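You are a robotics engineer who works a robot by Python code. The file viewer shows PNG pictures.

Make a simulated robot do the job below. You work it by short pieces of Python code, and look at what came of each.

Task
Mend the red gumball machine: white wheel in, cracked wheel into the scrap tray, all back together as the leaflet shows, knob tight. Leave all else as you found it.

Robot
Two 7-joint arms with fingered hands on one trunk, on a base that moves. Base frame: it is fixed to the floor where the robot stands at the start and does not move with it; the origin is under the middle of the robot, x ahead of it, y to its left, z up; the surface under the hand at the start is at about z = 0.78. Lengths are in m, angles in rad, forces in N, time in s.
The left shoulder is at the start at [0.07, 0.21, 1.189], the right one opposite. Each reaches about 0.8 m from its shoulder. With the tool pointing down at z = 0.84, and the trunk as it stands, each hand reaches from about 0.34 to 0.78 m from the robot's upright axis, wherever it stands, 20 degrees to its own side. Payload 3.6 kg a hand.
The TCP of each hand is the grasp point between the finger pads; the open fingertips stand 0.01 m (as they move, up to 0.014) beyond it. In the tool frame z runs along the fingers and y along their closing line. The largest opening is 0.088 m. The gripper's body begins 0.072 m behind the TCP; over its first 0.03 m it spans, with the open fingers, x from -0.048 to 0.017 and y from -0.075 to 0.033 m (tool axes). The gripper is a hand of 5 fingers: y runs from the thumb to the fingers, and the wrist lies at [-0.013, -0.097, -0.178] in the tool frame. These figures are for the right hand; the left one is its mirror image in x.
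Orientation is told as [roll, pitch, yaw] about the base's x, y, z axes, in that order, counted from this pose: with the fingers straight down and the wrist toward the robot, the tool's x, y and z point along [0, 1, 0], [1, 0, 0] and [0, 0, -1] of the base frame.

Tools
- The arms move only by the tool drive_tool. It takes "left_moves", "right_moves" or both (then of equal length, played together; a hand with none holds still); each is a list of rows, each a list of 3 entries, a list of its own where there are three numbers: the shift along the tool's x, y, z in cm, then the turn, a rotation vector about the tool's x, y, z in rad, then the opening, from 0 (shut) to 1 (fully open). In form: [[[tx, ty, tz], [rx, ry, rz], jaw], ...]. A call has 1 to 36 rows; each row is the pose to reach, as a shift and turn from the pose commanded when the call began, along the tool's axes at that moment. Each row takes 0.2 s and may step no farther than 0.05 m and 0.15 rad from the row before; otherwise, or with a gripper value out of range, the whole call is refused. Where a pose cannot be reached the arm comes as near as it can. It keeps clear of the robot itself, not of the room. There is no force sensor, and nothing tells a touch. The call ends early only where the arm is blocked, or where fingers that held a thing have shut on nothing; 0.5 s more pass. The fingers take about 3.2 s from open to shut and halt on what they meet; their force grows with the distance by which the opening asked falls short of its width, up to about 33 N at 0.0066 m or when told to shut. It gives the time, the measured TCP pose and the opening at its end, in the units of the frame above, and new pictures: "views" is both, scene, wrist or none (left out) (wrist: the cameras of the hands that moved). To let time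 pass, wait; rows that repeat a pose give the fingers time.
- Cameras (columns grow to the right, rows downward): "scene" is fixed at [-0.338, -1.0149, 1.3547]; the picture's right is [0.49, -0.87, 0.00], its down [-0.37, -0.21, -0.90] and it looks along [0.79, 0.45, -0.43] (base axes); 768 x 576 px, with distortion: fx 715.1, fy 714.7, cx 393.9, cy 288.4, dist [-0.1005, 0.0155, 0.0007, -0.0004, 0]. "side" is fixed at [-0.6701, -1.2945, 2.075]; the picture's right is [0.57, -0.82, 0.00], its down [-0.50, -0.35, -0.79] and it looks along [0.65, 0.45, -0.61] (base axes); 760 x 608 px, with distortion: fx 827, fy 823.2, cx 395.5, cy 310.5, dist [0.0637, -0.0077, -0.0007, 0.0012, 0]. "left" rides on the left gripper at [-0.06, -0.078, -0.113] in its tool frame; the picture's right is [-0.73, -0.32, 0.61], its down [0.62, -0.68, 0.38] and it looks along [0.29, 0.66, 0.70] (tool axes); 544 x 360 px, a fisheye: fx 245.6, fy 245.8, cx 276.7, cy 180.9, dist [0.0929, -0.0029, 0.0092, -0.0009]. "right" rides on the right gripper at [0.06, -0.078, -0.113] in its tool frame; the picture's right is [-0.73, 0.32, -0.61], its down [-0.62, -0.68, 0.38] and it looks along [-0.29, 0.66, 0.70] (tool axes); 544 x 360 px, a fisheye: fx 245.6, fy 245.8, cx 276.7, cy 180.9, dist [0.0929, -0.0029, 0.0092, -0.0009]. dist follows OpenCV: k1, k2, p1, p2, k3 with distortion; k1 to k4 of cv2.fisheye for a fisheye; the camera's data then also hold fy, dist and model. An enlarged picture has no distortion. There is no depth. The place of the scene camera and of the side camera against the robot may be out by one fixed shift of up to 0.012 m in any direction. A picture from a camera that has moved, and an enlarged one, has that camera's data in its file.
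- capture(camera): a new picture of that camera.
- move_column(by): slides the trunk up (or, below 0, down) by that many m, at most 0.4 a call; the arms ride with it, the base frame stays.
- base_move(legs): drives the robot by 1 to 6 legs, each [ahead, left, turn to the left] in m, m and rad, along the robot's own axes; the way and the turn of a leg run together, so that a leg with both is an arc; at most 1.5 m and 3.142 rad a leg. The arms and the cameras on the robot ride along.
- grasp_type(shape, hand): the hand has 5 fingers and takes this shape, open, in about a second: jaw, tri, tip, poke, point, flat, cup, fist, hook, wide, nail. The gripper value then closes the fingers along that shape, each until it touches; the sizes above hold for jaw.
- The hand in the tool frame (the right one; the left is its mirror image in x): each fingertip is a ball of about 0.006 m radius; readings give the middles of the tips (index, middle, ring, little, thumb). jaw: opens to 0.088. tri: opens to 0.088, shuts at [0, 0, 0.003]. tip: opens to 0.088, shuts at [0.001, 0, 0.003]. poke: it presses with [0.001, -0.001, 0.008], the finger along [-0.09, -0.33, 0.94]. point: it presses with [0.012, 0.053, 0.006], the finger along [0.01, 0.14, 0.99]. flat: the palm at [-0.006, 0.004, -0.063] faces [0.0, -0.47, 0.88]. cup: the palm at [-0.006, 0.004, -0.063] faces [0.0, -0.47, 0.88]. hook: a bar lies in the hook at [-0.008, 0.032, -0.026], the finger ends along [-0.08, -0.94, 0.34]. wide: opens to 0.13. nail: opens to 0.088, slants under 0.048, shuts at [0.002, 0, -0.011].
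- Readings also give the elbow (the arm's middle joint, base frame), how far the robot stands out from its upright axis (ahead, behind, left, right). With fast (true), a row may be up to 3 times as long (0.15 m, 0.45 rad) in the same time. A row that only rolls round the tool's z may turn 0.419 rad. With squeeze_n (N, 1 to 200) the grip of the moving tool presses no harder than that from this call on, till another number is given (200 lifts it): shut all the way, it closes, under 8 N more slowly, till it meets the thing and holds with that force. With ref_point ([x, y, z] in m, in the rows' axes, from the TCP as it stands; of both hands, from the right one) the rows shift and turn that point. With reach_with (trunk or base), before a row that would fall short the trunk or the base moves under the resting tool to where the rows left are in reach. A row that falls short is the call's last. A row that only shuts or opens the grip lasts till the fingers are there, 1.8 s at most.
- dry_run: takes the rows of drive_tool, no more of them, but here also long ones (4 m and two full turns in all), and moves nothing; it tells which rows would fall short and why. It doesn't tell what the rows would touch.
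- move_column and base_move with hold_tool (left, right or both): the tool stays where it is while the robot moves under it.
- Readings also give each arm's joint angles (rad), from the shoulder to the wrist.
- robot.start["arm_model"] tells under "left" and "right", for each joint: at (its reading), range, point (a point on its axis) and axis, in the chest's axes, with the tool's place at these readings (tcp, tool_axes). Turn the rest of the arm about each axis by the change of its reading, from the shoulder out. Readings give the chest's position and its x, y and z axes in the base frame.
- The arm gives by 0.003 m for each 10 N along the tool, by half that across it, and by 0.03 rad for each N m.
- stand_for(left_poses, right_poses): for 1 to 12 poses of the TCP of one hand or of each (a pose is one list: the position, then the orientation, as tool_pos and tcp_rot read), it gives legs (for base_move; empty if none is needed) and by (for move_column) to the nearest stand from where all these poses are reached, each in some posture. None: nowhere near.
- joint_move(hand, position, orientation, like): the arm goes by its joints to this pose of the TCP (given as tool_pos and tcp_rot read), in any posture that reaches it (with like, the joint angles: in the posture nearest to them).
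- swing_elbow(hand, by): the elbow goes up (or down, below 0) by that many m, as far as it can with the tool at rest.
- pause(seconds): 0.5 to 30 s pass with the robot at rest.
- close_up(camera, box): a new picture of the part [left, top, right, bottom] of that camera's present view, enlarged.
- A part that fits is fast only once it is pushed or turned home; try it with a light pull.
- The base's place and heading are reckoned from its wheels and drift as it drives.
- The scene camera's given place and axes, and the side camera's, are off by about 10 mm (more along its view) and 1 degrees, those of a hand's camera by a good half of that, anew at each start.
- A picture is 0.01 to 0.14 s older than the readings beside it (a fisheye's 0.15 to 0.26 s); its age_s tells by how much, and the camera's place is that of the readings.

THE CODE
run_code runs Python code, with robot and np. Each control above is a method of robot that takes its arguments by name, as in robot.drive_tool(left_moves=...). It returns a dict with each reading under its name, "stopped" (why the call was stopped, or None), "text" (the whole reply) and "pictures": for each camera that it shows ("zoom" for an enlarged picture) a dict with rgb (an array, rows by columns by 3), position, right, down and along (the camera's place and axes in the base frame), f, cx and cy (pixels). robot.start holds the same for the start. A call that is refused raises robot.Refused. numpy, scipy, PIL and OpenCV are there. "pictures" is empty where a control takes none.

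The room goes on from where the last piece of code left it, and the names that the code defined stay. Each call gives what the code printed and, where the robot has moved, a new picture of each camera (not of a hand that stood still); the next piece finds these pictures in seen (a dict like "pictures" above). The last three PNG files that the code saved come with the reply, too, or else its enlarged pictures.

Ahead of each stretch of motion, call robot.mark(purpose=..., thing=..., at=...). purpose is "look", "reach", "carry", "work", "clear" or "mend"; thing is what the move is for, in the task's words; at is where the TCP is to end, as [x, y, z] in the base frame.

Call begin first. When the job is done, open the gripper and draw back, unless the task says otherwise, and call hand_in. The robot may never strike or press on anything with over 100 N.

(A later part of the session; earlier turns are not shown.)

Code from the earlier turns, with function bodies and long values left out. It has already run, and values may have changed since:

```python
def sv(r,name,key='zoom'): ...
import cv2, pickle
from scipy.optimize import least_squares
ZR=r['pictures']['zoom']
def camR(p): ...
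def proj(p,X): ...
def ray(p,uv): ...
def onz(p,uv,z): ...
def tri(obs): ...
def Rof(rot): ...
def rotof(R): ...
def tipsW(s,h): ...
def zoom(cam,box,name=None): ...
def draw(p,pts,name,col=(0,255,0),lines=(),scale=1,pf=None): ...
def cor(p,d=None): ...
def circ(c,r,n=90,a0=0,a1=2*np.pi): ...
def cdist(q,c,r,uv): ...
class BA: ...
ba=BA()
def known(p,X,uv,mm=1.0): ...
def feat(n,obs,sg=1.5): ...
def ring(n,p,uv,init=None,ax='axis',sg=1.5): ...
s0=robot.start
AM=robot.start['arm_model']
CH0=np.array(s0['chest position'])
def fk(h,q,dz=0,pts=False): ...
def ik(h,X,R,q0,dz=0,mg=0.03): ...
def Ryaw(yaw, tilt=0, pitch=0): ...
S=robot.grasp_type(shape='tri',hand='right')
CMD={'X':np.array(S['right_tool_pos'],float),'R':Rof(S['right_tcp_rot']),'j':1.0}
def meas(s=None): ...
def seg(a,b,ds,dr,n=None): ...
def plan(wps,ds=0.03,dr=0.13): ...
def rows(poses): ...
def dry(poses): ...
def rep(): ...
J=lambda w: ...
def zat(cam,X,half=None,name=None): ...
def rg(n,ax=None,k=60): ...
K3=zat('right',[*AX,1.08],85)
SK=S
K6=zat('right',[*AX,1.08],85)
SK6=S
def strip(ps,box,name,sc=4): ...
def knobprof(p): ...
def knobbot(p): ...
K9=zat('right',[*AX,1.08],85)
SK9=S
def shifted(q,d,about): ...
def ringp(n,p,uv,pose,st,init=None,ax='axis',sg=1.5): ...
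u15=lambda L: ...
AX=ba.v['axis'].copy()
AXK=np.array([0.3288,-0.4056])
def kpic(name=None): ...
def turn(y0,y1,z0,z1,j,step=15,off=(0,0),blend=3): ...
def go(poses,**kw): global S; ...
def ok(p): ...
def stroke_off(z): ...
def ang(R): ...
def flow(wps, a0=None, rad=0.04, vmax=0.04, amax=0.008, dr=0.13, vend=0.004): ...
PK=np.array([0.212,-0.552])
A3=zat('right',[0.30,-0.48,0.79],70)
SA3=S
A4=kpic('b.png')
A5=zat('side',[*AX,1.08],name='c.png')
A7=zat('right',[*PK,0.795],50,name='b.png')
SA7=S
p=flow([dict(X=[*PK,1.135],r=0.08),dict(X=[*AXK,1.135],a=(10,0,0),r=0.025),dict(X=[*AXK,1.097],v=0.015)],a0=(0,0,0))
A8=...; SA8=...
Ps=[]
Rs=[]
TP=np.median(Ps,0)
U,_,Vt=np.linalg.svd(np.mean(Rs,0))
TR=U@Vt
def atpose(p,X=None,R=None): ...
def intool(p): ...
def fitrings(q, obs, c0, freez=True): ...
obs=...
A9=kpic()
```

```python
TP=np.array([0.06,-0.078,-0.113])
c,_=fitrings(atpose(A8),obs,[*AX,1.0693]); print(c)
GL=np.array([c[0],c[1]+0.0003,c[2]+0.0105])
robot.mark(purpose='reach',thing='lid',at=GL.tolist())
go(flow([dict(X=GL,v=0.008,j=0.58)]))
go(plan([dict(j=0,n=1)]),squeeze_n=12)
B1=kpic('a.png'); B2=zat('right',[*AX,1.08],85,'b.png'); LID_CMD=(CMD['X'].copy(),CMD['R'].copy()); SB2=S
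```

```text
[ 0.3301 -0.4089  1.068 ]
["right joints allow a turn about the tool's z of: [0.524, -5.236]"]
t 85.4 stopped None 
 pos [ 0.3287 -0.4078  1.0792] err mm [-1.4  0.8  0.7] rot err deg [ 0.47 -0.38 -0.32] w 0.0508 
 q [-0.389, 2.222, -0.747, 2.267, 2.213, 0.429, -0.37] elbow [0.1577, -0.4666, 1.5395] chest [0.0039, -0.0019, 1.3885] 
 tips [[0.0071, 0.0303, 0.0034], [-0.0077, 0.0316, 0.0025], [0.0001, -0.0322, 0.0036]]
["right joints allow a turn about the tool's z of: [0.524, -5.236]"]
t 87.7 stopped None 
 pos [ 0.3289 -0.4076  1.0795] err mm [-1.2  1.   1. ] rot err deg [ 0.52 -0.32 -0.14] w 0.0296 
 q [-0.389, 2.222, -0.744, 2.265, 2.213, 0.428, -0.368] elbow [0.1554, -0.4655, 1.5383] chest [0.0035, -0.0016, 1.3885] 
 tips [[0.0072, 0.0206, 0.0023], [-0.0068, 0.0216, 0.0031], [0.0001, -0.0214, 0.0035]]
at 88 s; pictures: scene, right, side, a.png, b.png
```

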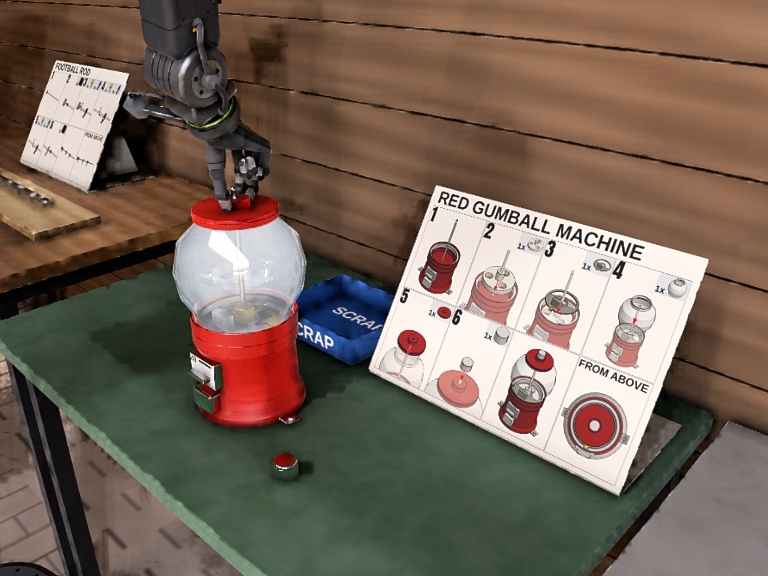

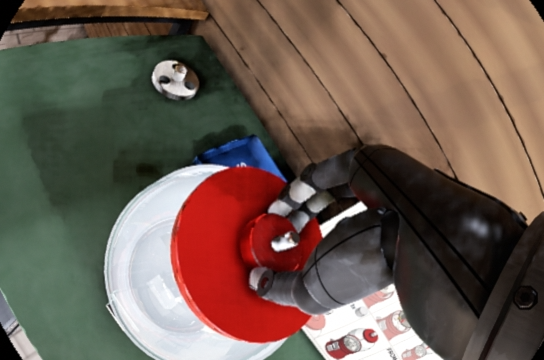

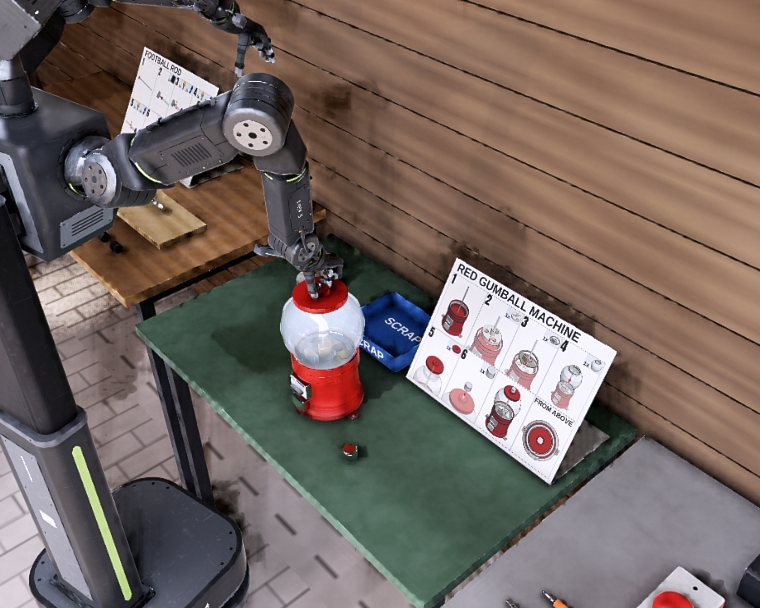

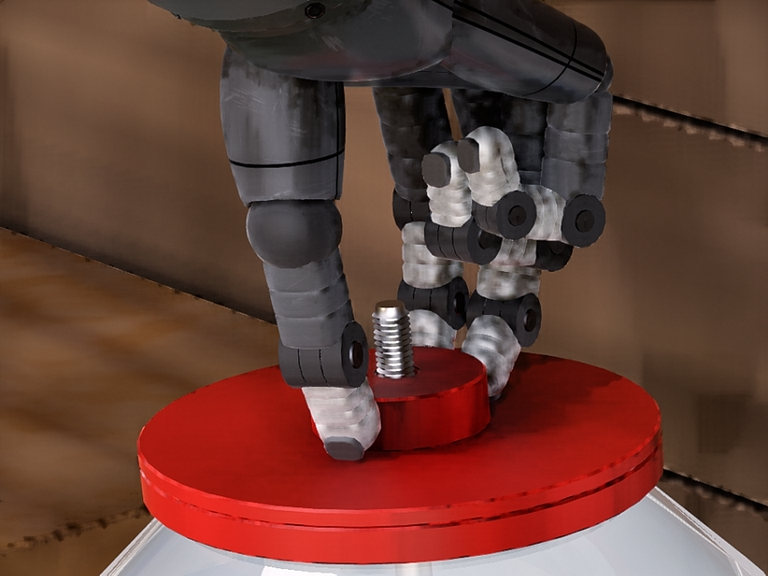

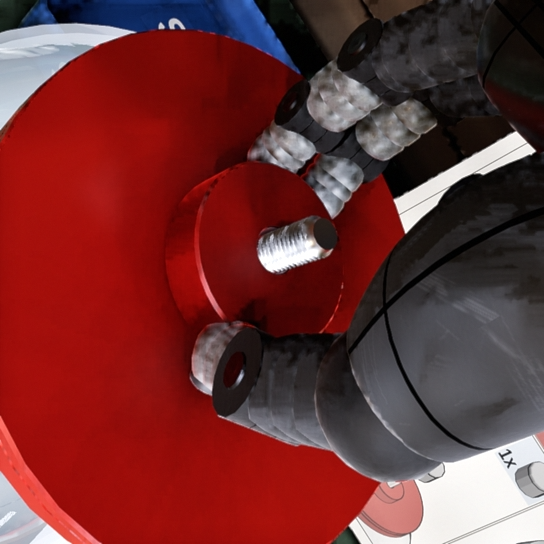

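```python
PL=np.array([0.41,-0.06])
x=CMD['X']
for yw in (10,30,50):
    p=flow([dict(X=[x[0],x[1],1.155],v=0.01,r=0.025),dict(X=[*PL,1.13],a=(yw,0,0),r=0.12),dict(X=[*PL,0.82])],a0=(10,0,0))
    print(yw,len(p),ok(p))
    q=np.array(S['right_joint angles'])
    for X,R,j in p[::3]+p[-1:]:
        q,e=ik('right',X,R,q,0.2)
    print(q,e,fk('right',q,0.2,True)[2][[3,5]])
```

```text
right hand would fall short: row 11, 12, 13, 14, 15, 16, 17, 18, 19, 20, 21, 22, 23, 24, 25, 26 (row 11: joint 2, 4 at its end (1 is at the shoulder); short by 0.039 m and 0.0 rad; another posture of the arm reaches the last pose; with reach_with the robot looks for a place from which the rows are in reach)
right fingertips at the last pose, as now bent (base frame): [[0.43, -0.048, 0.82], [0.432, -0.061, 0.82], [0.408, -0.08, 0.874], [0.408, -0.089, 0.879], [0.39, -0.062, 0.82]]
10 26 False
[-1.1219  2.5356  0.1537  2.2294  2.8323  0.566  -0.5041] 259.7790601127852 [[ 0.3122 -0.3812  1.4759]
 [ 0.3237 -0.2621  1.2087]]
right hand would fall short: row 11, 12, 13, 14, 15, 16, 17, 18, 19, 20, 21, 22, 23, 24, 25, 26 (row 11: joint 2, 4 at its end (1 is at the shoulder); short by 0.018 m and 0.017 rad; another posture of the arm reaches the last pose; with reach_with the robot looks for a place from which the rows are in reach)
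right fingertips at the last pose, as now bent (base frame): [[0.425, -0.042, 0.82], [0.432, -0.054, 0.82], [0.415, -0.08, 0.874], [0.419, -0.088, 0.879], [0.392, -0.069, 0.82]]
30 26 False
[-1.1219  2.5356  0.2107  2.2156  2.8323  0.4609 -0.7786] 247.95024030240253 [[ 0.3129 -0.3798  1.4765]
 [ 0.3341 -0.2509  1.2146]]
right hand would fall short: row 14, 15, 16, 17, 18, 19, 20, 21, 22, 23, 24, 25, 26 (row 14: joint 2, 4, 5 at its end (1 is at the shoulder); short by 0.031 m and 0.052 rad; another posture of the arm reaches the last pose; with reach_with the robot looks for a place from which the rows are in reach)
right fingertips at the last pose, as now bent (base frame): [[0.419, -0.038, 0.82], [0.429, -0.047, 0.82], [0.422, -0.076, 0.874], [0.429, -0.083, 0.879], [0.397, -0.074, 0.82]]
50 26 False
[-1.1219  2.5356  0.2249  2.1869  2.6312  0.3306 -0.875 ] 242.5131839772249 [[ 0.3131 -0.3795  1.4767]
 [ 0.3434 -0.2511  1.2154]]
at 88 s; pictures: scene, side
```

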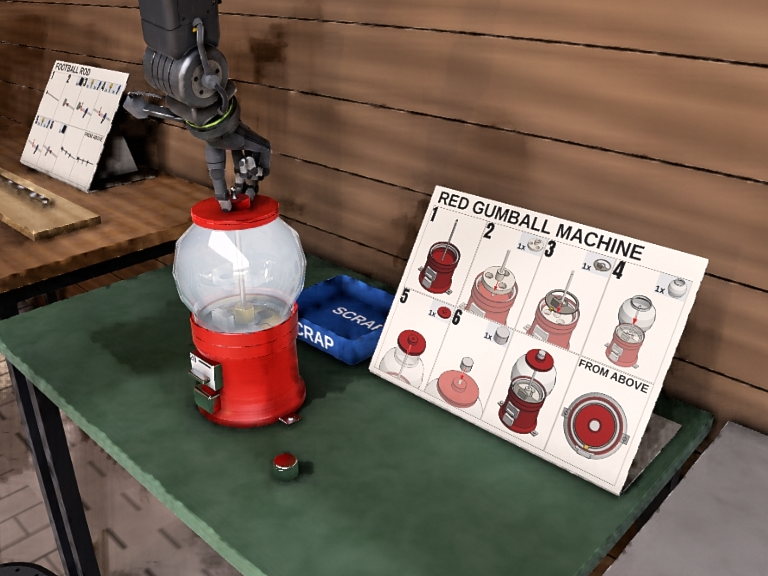

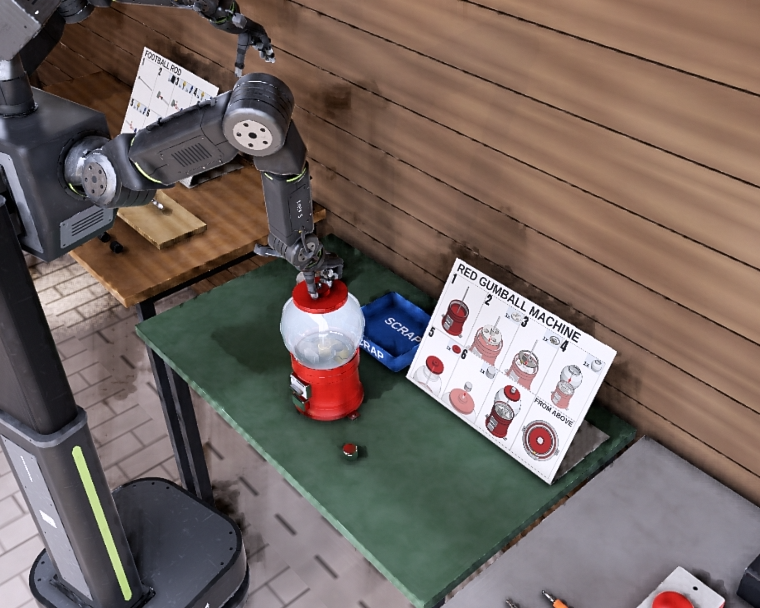

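```python
m=AM['right']; PT=np.array(m['point']); AXS=np.array(m['axis']); AXS/=np.linalg.norm(AXS,axis=1)[:,None]; QAT=np.array(m['at']); RG=np.array(m['range'])
SH=PT[1]; WR=PT[5]; TA=np.array(m['tool_axes']).T; WT=TA.T@(WR-np.array(m['tcp']))
rod=lambda a,t:cv2.Rodrigues(a*t)[0]
q4s=np.linspace(RG[3,0],RG[3,1],400); w4=np.array([rod(AXS[3],t-QAT[3])@(WR-PT[3])+PT[3]-SH for t in q4s]); d4=np.linalg.norm(w4,axis=1); i0=np.argmax(d4)
def sp1(a,p,q_):
    p=p-a*(a@p); q_=q_-a*(a@q_); return np.arctan2(a@np.cross(p,q_),p@q_)
def dec(R,a,b,c):
    t=R@c; ab=a@b; al=(ab*(b@c)-a@t)/(ab*ab-1); be=(ab*(a@t)-b@c)/(ab*ab-1); n=np.cross(a,b)
    g=np.sqrt(max(0,1-al*al-be*be-2*al*be*ab)/(n@n)); out=[]
    for sg in(1,-1):
        z=al*a+be*b+sg*g*n; t2=sp1(b,c,z); t1=sp1(a,z,t); t3=sp1(c,b,(rod(a,t1)@rod(b,t2)).T@R@b); out.append([t1,t2,t3])
    return np.array(out)
wrap=lambda x:(x+np.pi)%(2*np.pi)-np.pi
def sols(X,R,dz,sw):
    W=np.array(X)+R@WT-(CH0+[0,0,dz])-SH; d=np.linalg.norm(W)
    if d>d4[i0] or d<d4[-1]: return []
    q4=np.interp(d,d4[i0:][::-1],q4s[i0:][::-1]); w0=rod(AXS[3],q4-QAT[3])@(WR-PT[3])+PT[3]-SH; w0/=np.linalg.norm(w0)
    e0=PT[3]-SH; e1=e0-w0*(w0@e0); e1/=np.linalg.norm(e1)
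    w=W/d; ref=np.array([0,0,-1.]); dn=ref-w*(w@ref); dn/=np.linalg.norm(dn); rt=np.cross(dn,w)
    e=dn*np.cos(np.radians(sw))+rt*np.sin(np.radians(sw))
    Rs=np.array([w,e,np.cross(w,e)]).T@np.array([w0,e1,np.cross(w0,e1)]); out=[]
    for a in dec(Rs,*AXS[:3]):
        for b in dec((Rs@rod(AXS[3],q4-QAT[3])).T@R@TA.T,*AXS[4:]):
            q=wrap(np.r_[a,q4-QAT[3],b]+QAT)
            if np.all(q>RG[:,0]) and np.all(q<RG[:,1]): out.append((q,Rs@e0+SH+CH0+[0,0,dz]))
    return out
def fmap(X,R,dz=0.2):
    s_=''
    for sw in range(-20,181,5):
        so=sols(X,R,dz,sw); b={np.sign(q[5]) for q,_ in so}
        s_+='.' if not b else '#' if len(b)==2 else '+' if 1 in b else '-'
    return s_
print('reach',d4[i0],d4[-1]); print(' '*28+'    0        45       90       135      180')
def show(n,X,a,dz=0.2): print(f'{n:8s}{X[2]:5.2f} {str(a):14s}'+fmap(X,Ryaw(*a),dz))
show('now',CMD['X'],(10,0,0)); print([ (sw,np.round(q,2)) for sw in (130,140,150) for q,_ in sols(CMD['X'],CMD['R'],0.2,sw)])
for X in ([*AX,1.155],[0.37,-0.25,1.14],[0.41,-0.1,1.05],[0.41,-0.06,0.8]): show('lidL',X,(30,0,0))
for X in ([0.2,-0.6,1.12],[0.16,-0.675,1.0],[0.16,-0.675,0.8]):
    for y in (10,-30,-60): show('lidR',X,(y,0,0))
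for y in (-40,-10,10,40,70):
    for z in (1.05,1.15,1.25): show('globe',[*AX,z],(y,0,0))
for y in (10,-20,-50):
    for z in (1.25,0.92): show('globeR',[0.291,-0.694,z],(y,0,0))
FIN=AX+0.035*np.array([-0.972,0.233])
for a in ((-104,0,0),(-104,15,0),(-14,30,0),(-14,45,0),(76,-30,0),(166,30,0)):
    for z in (0.92,1.03,1.14): show('fin',[*FIN,z],a)
for a in ((-45,30,0),(-14,30,0),(20,30,0)):
    for z in (0.92,1.03,1.15): show('hub',[*AX,z],a)
    show('tray',[0.58,-0.41,0.825],a); show('tray',[0.58,-0.41,0.825],a,0.05); show('white',[0.646,-0.117,0.815],a,0.05)
```

```text
reach 0.6008610208496873 0.2406292841838719
                                0        45       90       135      180
now      1.08 (10, 0, 0)    .............####------########--######++
[(130, array([ 0.45,  1.92, -1.23,  2.24,  0.49, -0.25,  1.08])), (130, array([ 0.45,  1.92, -1.23,  2.24, -2.65,  0.25, -2.06])), (140, array([ 0.08,  1.99, -0.97,  2.24, -0.11, -0.22,  1.77])), (150, array([ 2.95,  1.06,  2.33,  2.24, -0.63, -0.28,  2.38])), (150, array([ 2.95,  1.06,  2.33,  2.24,  2.51,  0.28, -0.76])), (150, array([-0.19,  2.08, -0.82,  2.24, -0.63, -0.28,  2.38])), (150, array([-0.19,  2.08, -0.82,  2.24,  2.51,  0.28, -0.76]))]
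lidL     1.16 (30, 0, 0)    ................################++#######
lidL     1.14 (30, 0, 0)    ...............-################---#.....
lidL     1.05 (30, 0, 0)    ...........###################-..........
lidL     0.80 (30, 0, 0)    -------------------------------..........
lidR     1.12 (10, 0, 0)    ................###############++++######
lidR     1.12 (-30, 0, 0)   ..............-------############-#+#####
lidR     1.12 (-60, 0, 0)   ................###################----++
lidR     1.00 (10, 0, 0)    ...............################++++######
lidR     1.00 (-30, 0, 0)   ........########################+########
lidR     1.00 (-60, 0, 0)   -----####----###################-----#++#
lidR     0.80 (10, 0, 0)    .........................................
lidR     0.80 (-30, 0, 0)   ###########################+++++#########
lidR     0.80 (-60, 0, 0)   ##############----#########---#####+++###
globe    1.05 (-40, 0, 0)   ................--############---------..
globe    1.15 (-40, 0, 0)   .........................................
globe    1.25 (-40, 0, 0)   .........................................
globe    1.05 (-10, 0, 0)   ...........---###############------######
globe    1.15 (-10, 0, 0)   ................#################---###++
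globe    1.25 (-10, 0, 0)   ..................################.......
globe    1.05 (10, 0, 0)    ............######-----########--########
globe    1.15 (10, 0, 0)    ...............-------###########-##+++##
globe    1.25 (10, 0, 0)    .................-######-------##+......#
globe    1.05 (40, 0, 0)    ...............#################+######++
globe    1.15 (40, 0, 0)    ................################++#######
globe    1.25 (40, 0, 0)    ..................#############++++#...##
globe    1.05 (70, 0, 0)    ..................##############++++#####
globe    1.15 (70, 0, 0)    ....................############++++#####
globe    1.25 (70, 0, 0)    .....................##########++++++####
globeR   1.25 (10, 0, 0)    ...................###########++++++#####
globeR   0.92 (10, 0, 0)    .........................................
globeR   1.25 (-20, 0, 0)   ...............##################+++#####
globeR   0.92 (-20, 0, 0)   ##############################+++######..
globeR   1.25 (-50, 0, 0)   .................###################-+###
globeR   0.92 (-50, 0, 0)   -----#####-----##################---.....
fin      0.92 (-104, 0, 0)  .............................+++.........
fin      1.03 (-104, 0, 0)  ...............................++++##....
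fin      1.14 (-104, 0, 0)  ...............................###++.....
fin      0.92 (-104, 15, 0) ######.........................#.........
fin      1.03 (-104, 15, 0) .................................#####...
fin      1.14 (-104, 15, 0) .........................................
fin      0.92 (-14, 30, 0)  .......#####################+#######.....
fin      1.03 (-14, 30, 0)  ...........#-----------------############
fin      1.14 (-14, 30, 0)  ..............#############--#+##########
fin      0.92 (-14, 45, 0)  ..........#################+++#########..
fin      1.03 (-14, 45, 0)  ............#############.##++###########
fin      1.14 (-14, 45, 0)  .............-----------####+++##########
fin      0.92 (76, -30, 0)  ............##################++###......
fin      1.03 (76, -30, 0)  ..............#################++########
fin      1.14 (76, -30, 0)  ................###############+++#######
fin      0.92 (166, 30, 0)  ..............................###........
fin      1.03 (166, 30, 0)  .........................................
fin      1.14 (166, 30, 0)  .................................###.....
hub      0.92 (-45, 30, 0)  ######----##########-----#######++++.....
hub      1.03 (-45, 30, 0)  ....--#################-...--####+++#####
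hub      1.15 (-45, 30, 0)  ............################-----++######
tray     0.82 (-45, 30, 0)  ####-----#############-##+###########....
tray     0.82 (-45, 30, 0)  -----######################-----.........
white    0.81 (-45, 30, 0)  #######---------------###########........
hub      0.92 (-14, 30, 0)  ......######################+#######.....
hub      1.03 (-14, 30, 0)  ..........#----------#######-+###########
hub      1.15 (-14, 30, 0)  .............###############-#+##########
tray     0.82 (-14, 30, 0)  .........................................
tray     0.82 (-14, 30, 0)  ##########--------------####++####.......
white    0.81 (-14, 30, 0)  ----#########################---.........
hub      0.92 (20, 30, 0)   .............#################++++##.....
hub      1.03 (20, 30, 0)   ...............###############++++#######
hub      1.15 (20, 30, 0)   .................#############++++#######
tray     0.82 (20, 30, 0)   .........................................
tray     0.82 (20, 30, 0)   .........................................
white    0.81 (20, 30, 0)   ###########################+++++##.......
at 88 s; pictures: none, as the robot has not moved
```

```python
PL=np.array([0.18,-0.665])
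x=CMD['X']
for yw in (-35,-50,-20):
    p=flow([dict(X=[x[0],x[1],1.155],v=0.01,r=0.025),dict(X=[*PL,1.14],a=(-10,0,0),r=0.10),dict(X=[*PL,0.825],a=(yw,0,0))],a0=(10,0,0))
    print(yw,len(p))
    if ok(p): break
else: raise SystemExit
YL=yw
robot.mark(purpose='carry',thing='lid',at=[*PL,0.803])
go(p)
B3=zat('scene',[*PL,0.81],name='a.png'); B4=zat('scene',[*AX,1.06],name='b.png'); B5=zat('side',[*AX,1.04],name='c.png')
```

```text
-35 25
time_s: 93.5
left_tool_pos: [0.5409, -0.0906, 1.3983]
left_tcp_rot: [0.001, 0.001, 0.0]
left_grip_width: 0.0874
left_shape: jaw
left_fingertips: [[-0.005, 0.0494, 0.002], [0.0099, 0.05, 0.0029], [0.0227, 0.0504, -0.0003], [0.0364, 0.0482, -0.0164], [-0.0002, -0.0495, 0.0012]]
left_joint angles: [2.15, 0.044, -1.721, 1.342, -1.602, 1.408, -1.836]
left_elbow: [0.3283, 0.1943, 1.5549]
right_tool_pos: [0.1818, -0.6636, 0.8232]
right_tcp_rot: [0.01, -0.001, -0.608]
right_grip_width: 0.0139
right_shape: tri
right_fingertips: [[0.0073, 0.0152, 0.0033], [-0.0076, 0.0134, 0.0031], [-0.0205, -0.0059, -0.048], [-0.0295, -0.0066, -0.0531], [-0.0008, -0.0124, 0.0013]]
right_joint angles: [2.646, 2.508, -2.557, 0.916, 1.487, -0.471, -0.787]
right_elbow: [-0.0208, -0.4043, 1.1678]
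right joints allow a turn about the tool's z of: [0.0, -0.524]
trunk travel left (down, up): [-0.925, 0.015]
robot x, y, heading: [-0.0012, -0.0035, 0.007]
stands out: [0.605, 0.267, 0.267, 0.719]
chest position: [0.0017, -0.0025, 1.3886]
chest axes: [[1.0, 0.0, -0.0016], [0.0, 1.0, 0.002], [0.0016, -0.002, 1.0]]
stopped in row 25 (right hand): the held thing left the tool; the commanded pose is now the measured one
Traceback (most recent call last):
  File "code36", line 11, in <module>
    go(p)
    ~~^^^
  File "code22", line 26, in go
    print(S['text']); raise RuntimeError('stopped: '+str(S['stopped']))
                      ^^^^^^^^^^^^^^^^^^^^^^^^^^^^^^^^^^^^^^^^^^^^^^^^^
RuntimeError: stopped: stopped in row 25 (right hand): the held thing left the tool; the commanded pose is now the measured one
at 93 s; pictures: scene, right, side
```

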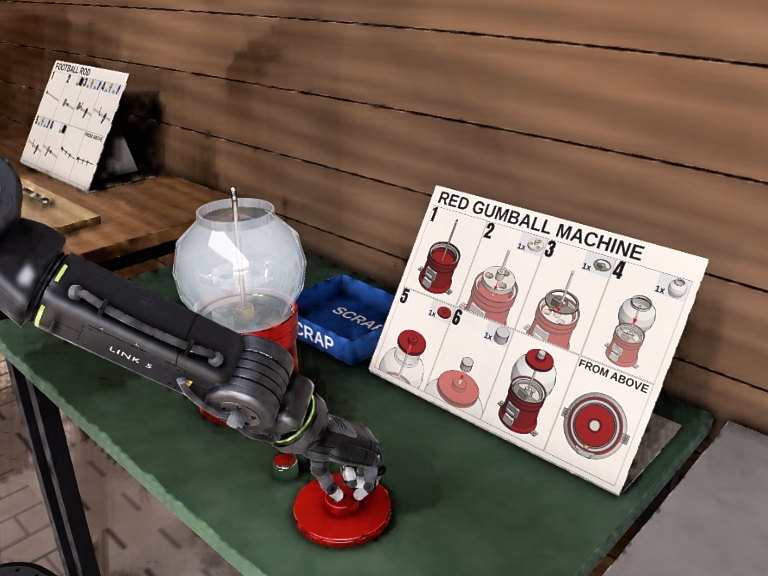

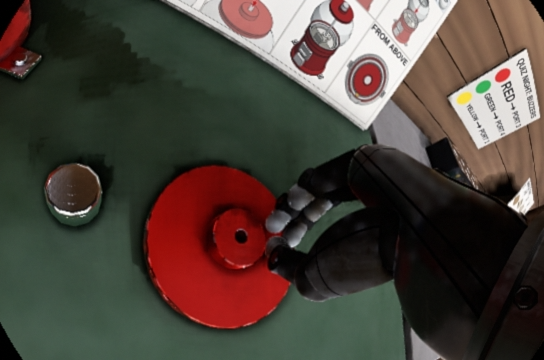

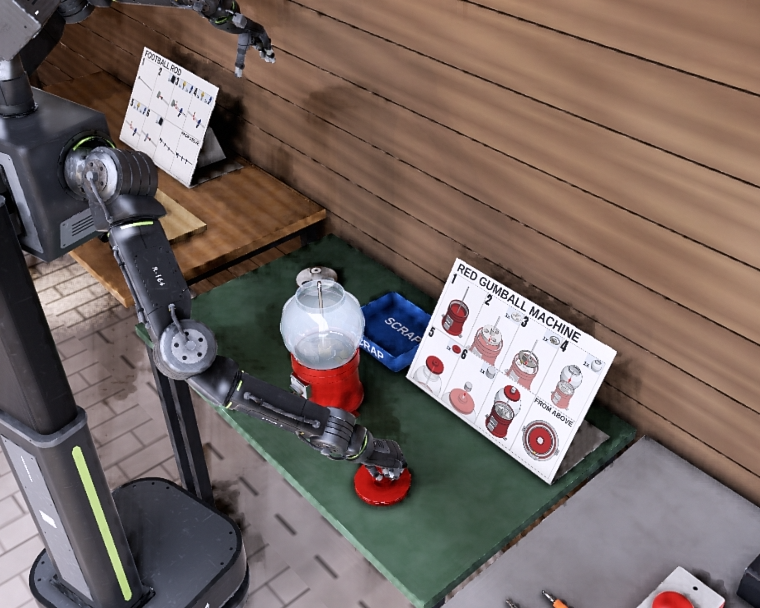

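```python
B3=zat('scene',[*PL,0.80],name='a.png'); B4=zat('scene',[*AX,1.06],name='b.png'); B5=zat('side',[*AX,1.04],name='c.png')
B6=zat('right',[*PL,0.79],90); SB6=S
```

```text
at 94 s; pictures: a.png, b.png, c.png
```

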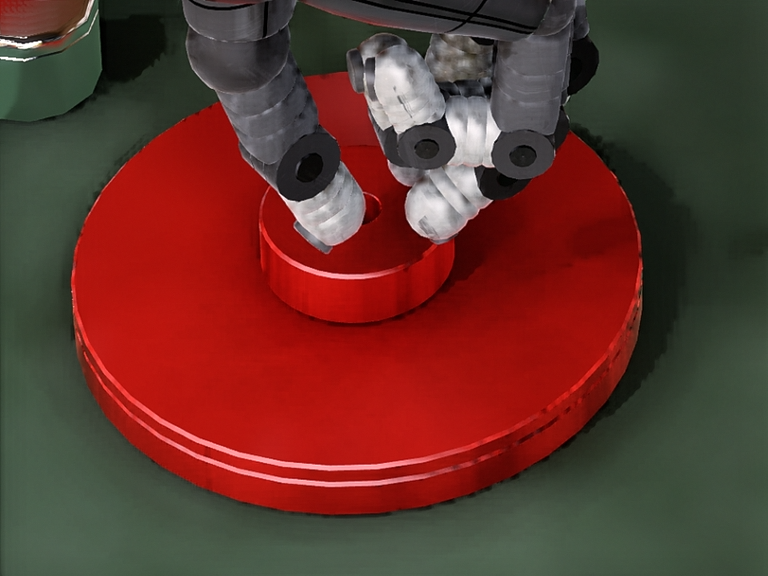

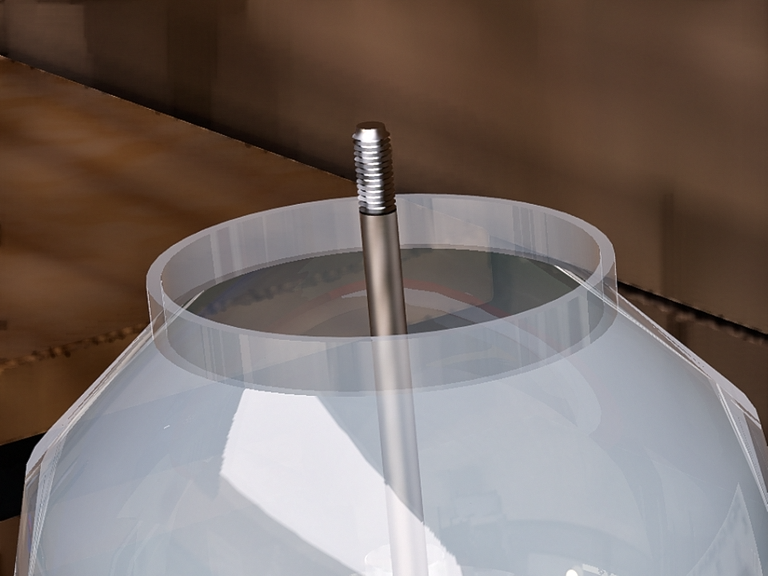

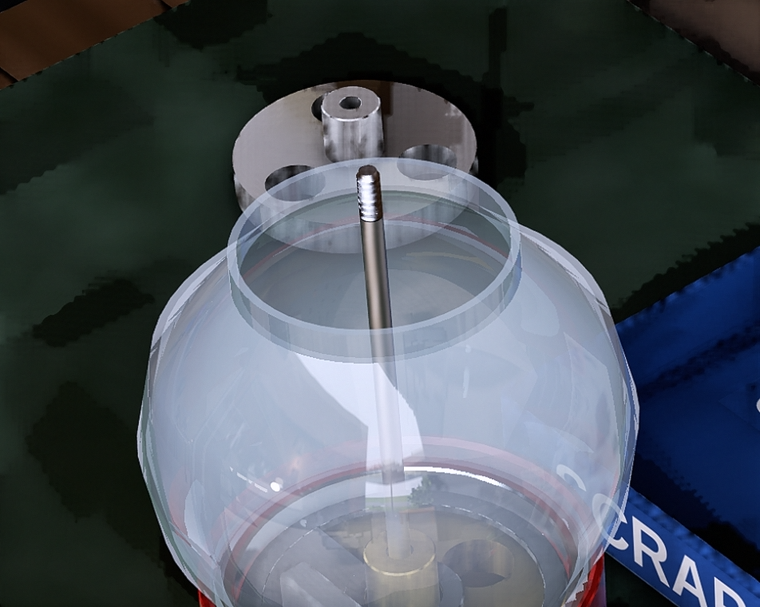

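```python
def fitzr(obs,init,ax=None):
    ax=AX if ax is None else ax
    r=least_squares(lambda v:np.concatenate([cdist(cor(p),[ax[0]+v[2],ax[1]+v[3],v[0]],v[1],np.array(uv,float)) for p,uv in obs]+[v[2:]/0.0005]),[*init,0,0],x_scale=0.001); return r.x,np.abs(r.fun).max()
print('necktop',fitzr([(B4,[(146,280),(180,241),(260,210),(340,197),(450,194),(540,205),(600,230),(615,255),(560,300),(470,327),(330,337),(220,325)]),(B5,[(227,250),(260,196),(320,165),(400,158),(480,183),(521,240),(490,291),(420,324),(340,330),(260,301)])],[1.065,0.05]))
print('neckbot',fitzr([(B4,[(154,338),(200,374),(300,393),(440,388),(540,365),(600,335),(618,308)]),(B5,[(236,305),(290,347),(350,361),(440,347),(505,303)])],[1.053,0.05]))
print('rodtop',tri([(cor(B4),(370,125)),(cor(B5),(368,169))]))
for z in (1.095,1.097,1.099): print(z,proj(cor(B4),[*AX,z]),proj(cor(B5),[*AX,z]))
LIDP,e=fitrings(cor(B3),[(0,0.056,np.array([(100,402),(200,487),(350,515),(500,480),(600,405)],float)),(0.0232,0.019,np.array([(260,215),(290,262),(350,277),(410,265)],float)),(0.0117,0.056,np.array([(90,205),(160,130),(325,73),(590,150),(635,225)],float))],[*PL,0.78]); print(LIDP,e)
robot.mark(purpose='reach',thing='globe',at=[*AX,1.05])
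S=robot.grasp_type(shape='wide',hand='right'); CMD['j']=1.0; print(S['right_fingertips'],S['right_grip_width']); rep()
C1=zat('scene',CMD['X']+[0,0,0.04],90,name='a.png')
```

```text
necktop (array([ 1.0662,  0.0495, -0.0001, -0.0002]), np.float64(3.5424809262232846))
neckbot (array([1.0538, 0.0499, 0.0002, 0.0003]), np.float64(1.1177497253478634))
rodtop (array([ 0.329 , -0.4053,  1.0969]), [np.float64(0.00038304482892620364), np.float64(0.00038304482892628316)])
1.095 [[372.0621 133.648 ]] [[366.9378 173.7865]]
1.097 [[371.2614 124.6653]] [[366.5227 169.0185]]
1.099 [[370.4592 115.6659]] [[366.1071 164.2434]]
[ 0.1936 -0.6487  0.7776] [-2.5  1.1  1.5  0.  -0.1 -1.5 -1.  -1.2  0.6  1.5  1.5 -0.9 -2.  -0.6 -1.2]
[[0.0062, 0.0662, -0.0086], [-0.0091, 0.069, -0.0108], [-0.0252, 0.0627, -0.0102], [-0.037, 0.0572, -0.0235], [-0.0002, -0.0671, -0.0103]] 0.1275
t 94.7 stopped None 
 pos [ 0.1817 -0.6638  0.8235] err mm [-0.1 -0.2  0.3] rot err deg [-0.09  0.07 -0.  ] w 0.1275 
 q [2.644, 2.508, -2.557, 0.916, 1.487, -0.471, -0.787] elbow [-0.0208, -0.4043, 1.1678] chest [0.0016, -0.0025, 1.3886] 
 tips [[0.0062, 0.0662, -0.0086], [-0.0091, 0.069, -0.0108], [-0.0002, -0.0671, -0.0103]]
at 95 s; pictures: scene, right, side, a.png
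```

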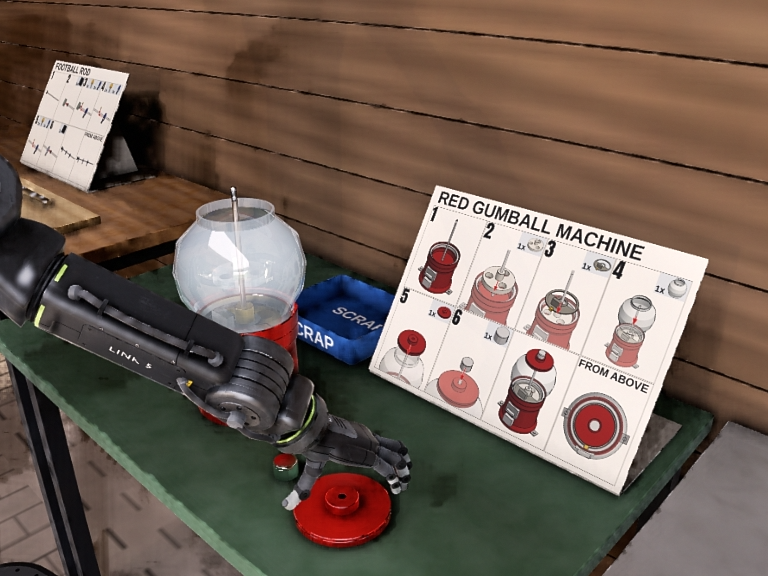

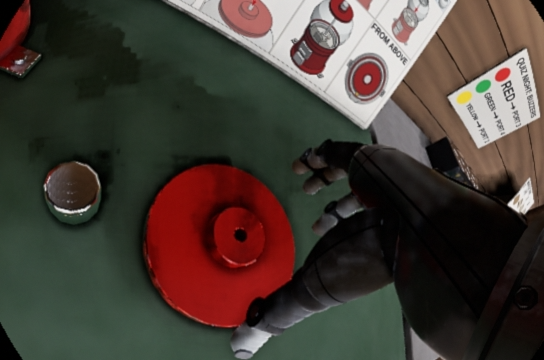

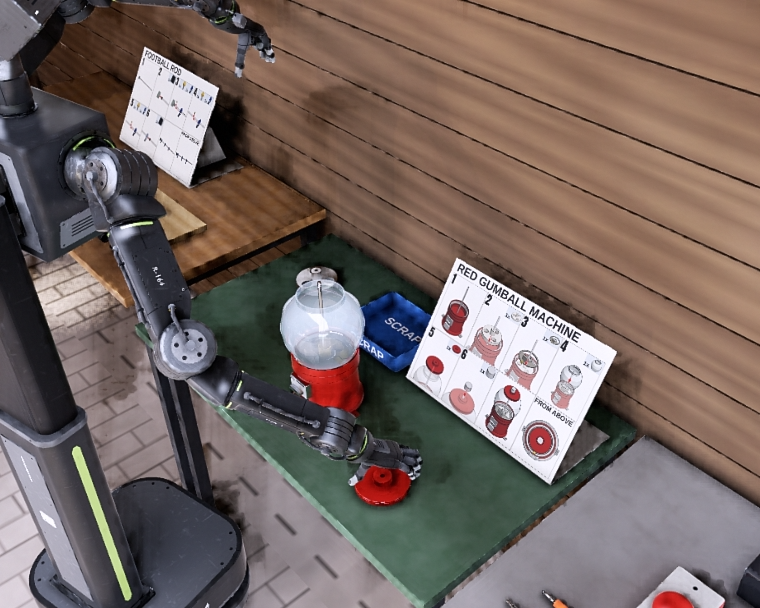

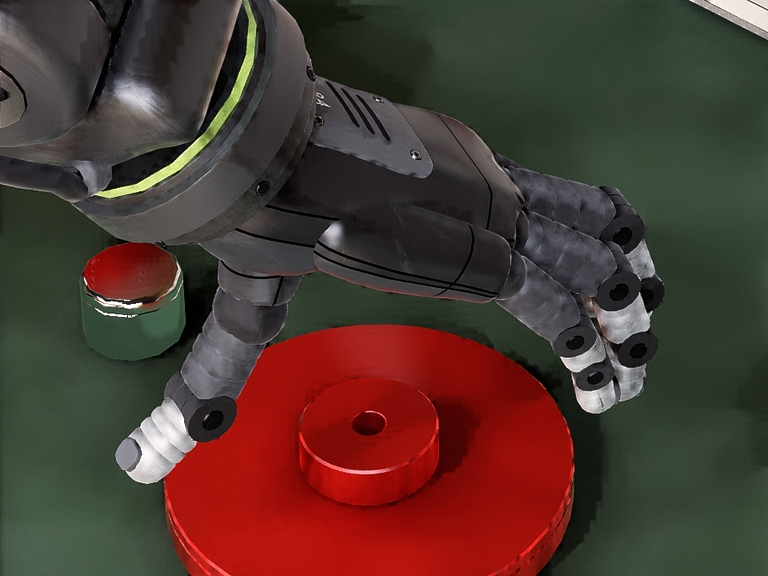

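```python
ZRT=1.097; ZN=1.066
x=CMD['X']; PG=np.array([0.332,-0.69])
for YG in (0,15,-15):
    g=np.array([*AX,0])-Ryaw(YG)@np.array([-0.004,0,0])
    p=flow([dict(X=[x[0]+0.02,x[1],1.14],a=(-20,0,0),r=0.1),dict(X=[g[0],g[1],1.135],a=(YG,0,0),r=0.025),dict(X=[g[0],g[1],1.075],v=0.015)])
    p2=[(np.array([g[0],g[1],z]),Ryaw(YG),1) for z in (1.055,1.27)]+[(np.array([*PG,1.27]),Ryaw(-20),1),(np.array([*PG,0.925]),Ryaw(-30),1)]
    print(YG,len(p),ok(p+p2))
```

```text
right hand would fall short: row 26 (row 26: joint 5 at its end (1 is at the shoulder); short by 0.046 m and 0.017 rad; another posture of the arm reaches the last pose; with reach_with the robot looks for a place from which the rows are in reach)
right fingertips at the last pose, as now bent (base frame): [[0.391, -0.718, 0.935], [0.386, -0.733, 0.936], [0.373, -0.744, 0.936], [0.362, -0.752, 0.95], [0.272, -0.658, 0.936]]
0 22 False
right hand would fall short: row 26 (row 26: joint 5 at its end (1 is at the shoulder); short by 0.046 m and 0.017 rad; another posture of the arm reaches the last pose; with reach_with the robot looks for a place from which the rows are in reach)
right fingertips at the last pose, as now bent (base frame): [[0.391, -0.718, 0.935], [0.386, -0.733, 0.936], [0.373, -0.744, 0.936], [0.362, -0.752, 0.95], [0.272, -0.658, 0.936]]
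15 22 False
right hand would fall short: row 26 (row 26: joint 5 at its end (1 is at the shoulder); short by 0.046 m and 0.017 rad; another posture of the arm reaches the last pose; with reach_with the robot looks for a place from which the rows are in reach)
right fingertips at the last pose, as now bent (base frame): [[0.391, -0.718, 0.935], [0.386, -0.733, 0.936], [0.373, -0.744, 0.936], [0.362, -0.752, 0.95], [0.272, -0.658, 0.936]]
-15 22 False
at 95 s; pictures: scene, side
```

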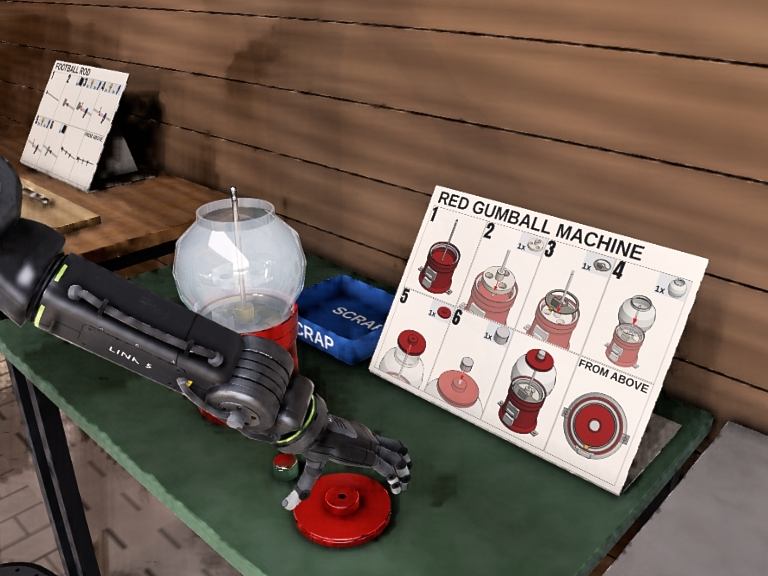

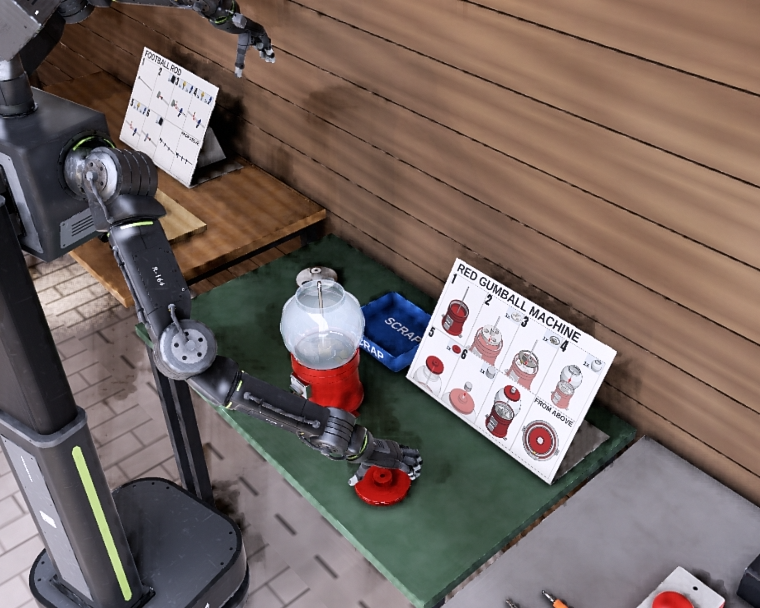

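```python
YG=0
g=np.array([*AX,0])-Ryaw(YG)@np.array([-0.004,0,0])
p=flow([dict(X=[x[0]+0.02,x[1],1.14],a=(-20,0,0),r=0.1),dict(X=[g[0],g[1],1.135],a=(YG,0,0),r=0.025),dict(X=[g[0],g[1],1.072],v=0.015)])
if ok(p):
    robot.mark(purpose='reach',thing='globe',at=[g[0],g[1],1.055])
    go(p)
    C2=zat('right',[*AX,1.066],100); SC2=S; draw(atpose(C2),[[*AX,ZRT]],'a.png',lines=[circ([*AX,ZN],0.0497,60)],scale=1.5)
    C3=zat('scene',[*AX,1.08],75); draw(cor(C3),tipsW(S,'right'),'b.png')
```

```text
["right joints allow a turn about the tool's z of: [0.873, -2.443]"]
t 99.7 stopped None 
 pos [ 0.3284 -0.4014  1.0728] err mm [-0.5 -0.2  0.8] rot err deg [-0.06 -0.11 -0.23] w 0.1294 
 q [1.881, 2.049, -2.327, 2.328, 0.782, -0.752, 0.572] elbow [-0.0403, -0.4927, 1.3319] chest [0.0018, -0.0022, 1.3886] 
 tips [[0.0046, 0.0702, -0.012], [-0.0101, 0.0709, -0.011], [0.0002, -0.0695, -0.0131]]
at 100 s; pictures: scene, right, side, a.png, b.png
```

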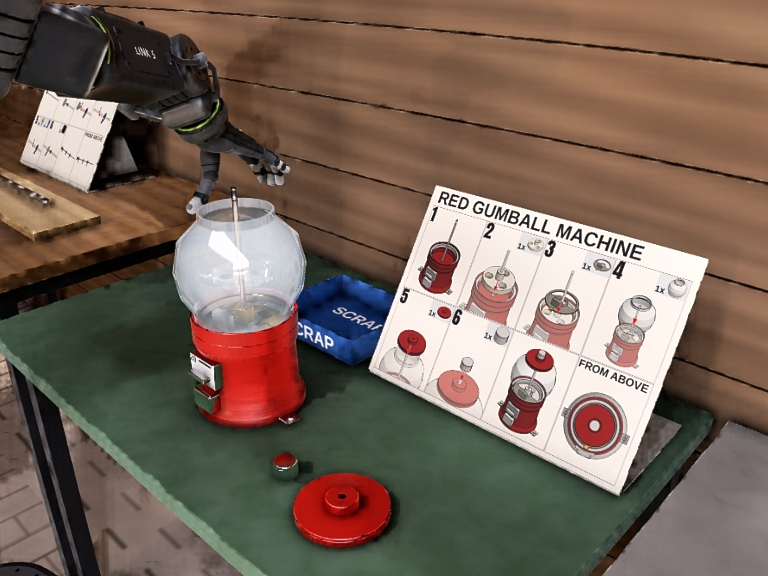

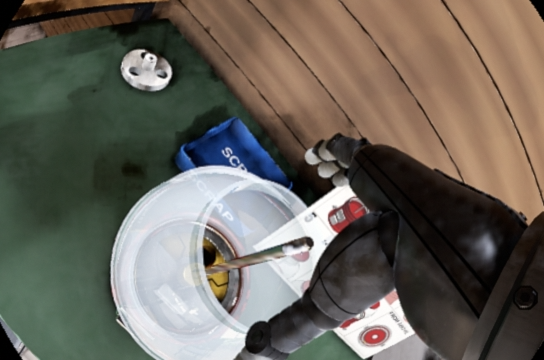

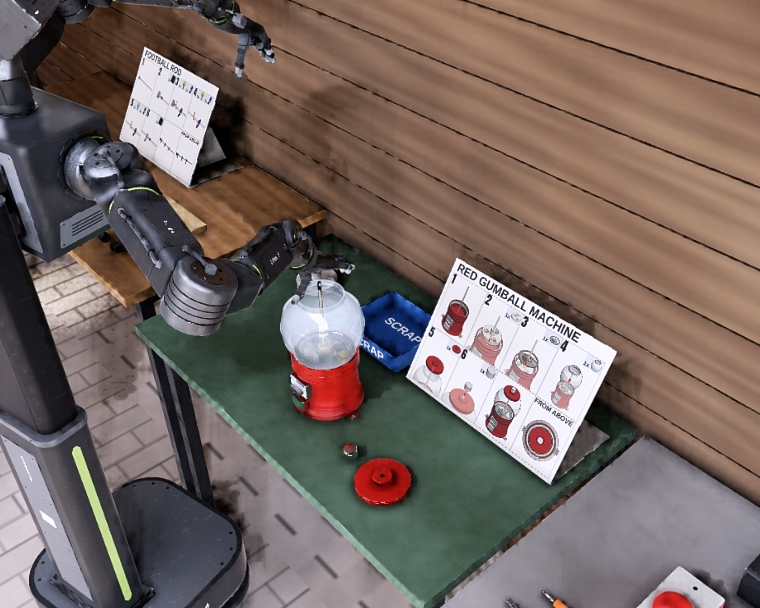

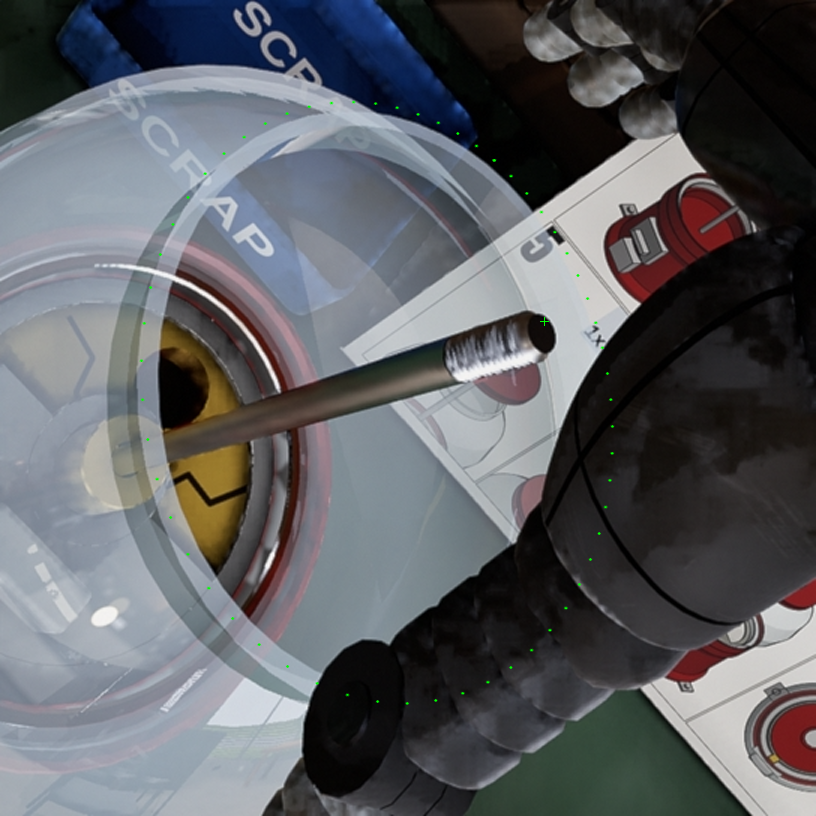

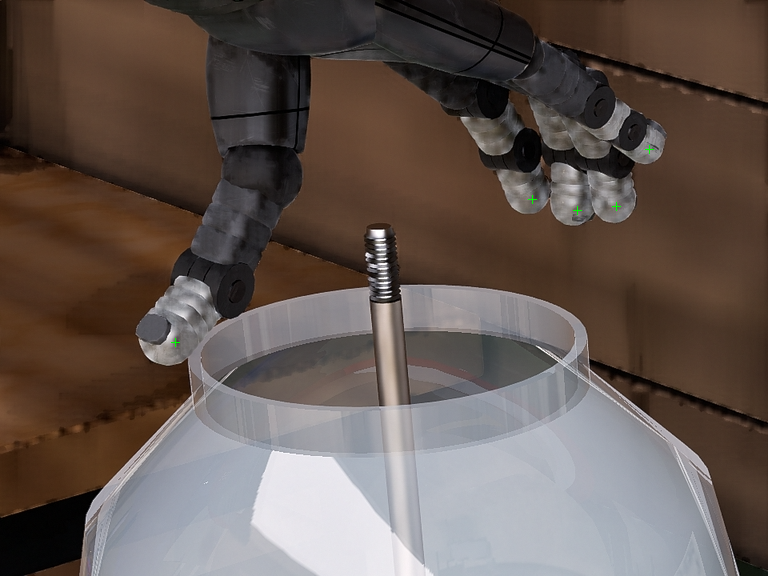

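```python
obs=[(0,0.0497,u15([(160,270),(205,180),(260,132),(340,111),(420,125),(490,170),(540,230),(138,400),(160,510),(220,617),(300,685)])),(ZRT-ZN,0,u15((542,333)))]
c,e=fitrings(atpose(C2),obs,[*AX,ZN]); print(c,e)
GG=np.array([c[0],c[1]+0.004,c[2]-0.0105])
robot.mark(purpose='reach',thing='globe',at=GG.tolist())
go(flow([dict(X=GG,v=0.008,j=0.85)]))
print(S['right_fingertips'])
C4=zat('scene',[*AX,1.08],75,'a.png'); C5=zat('side',[*AX,1.07],name='b.png'); C6=zat('right',[*AX,1.066],110,'c.png')
```

```text
[ 0.3279 -0.4063  1.0643] [-2.4  0.7  2.   0.5  0.1 -1.2 -2.7  0.8  0.4 -0.3 -0.5 -1.9 -0.6 -0.8]
["right joints allow a turn about the tool's z of: [0.873, -0.349]"]
t 100.8 stopped None 
 pos [ 0.327  -0.4027  1.0564] err mm [-0.9 -0.4  2.6] rot err deg [-0.06 -0.11 -0.23] w 0.1129 
 q [1.805, 1.997, -2.349, 2.293, 0.688, -0.663, 0.675] elbow [-0.0306, -0.4991, 1.3447] chest [0.0019, -0.0022, 1.389] 
 tips [[0.0051, 0.06, -0.0034], [-0.009, 0.0616, -0.0037], [-0.0005, -0.062, -0.007]]
[[0.0051, 0.06, -0.0034], [-0.009, 0.0616, -0.0037], [-0.0225, 0.061, -0.0072], [-0.0361, 0.0575, -0.0245], [-0.0005, -0.062, -0.007]]
at 101 s; pictures: scene, right, side, a.png, b.png, c.png
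```

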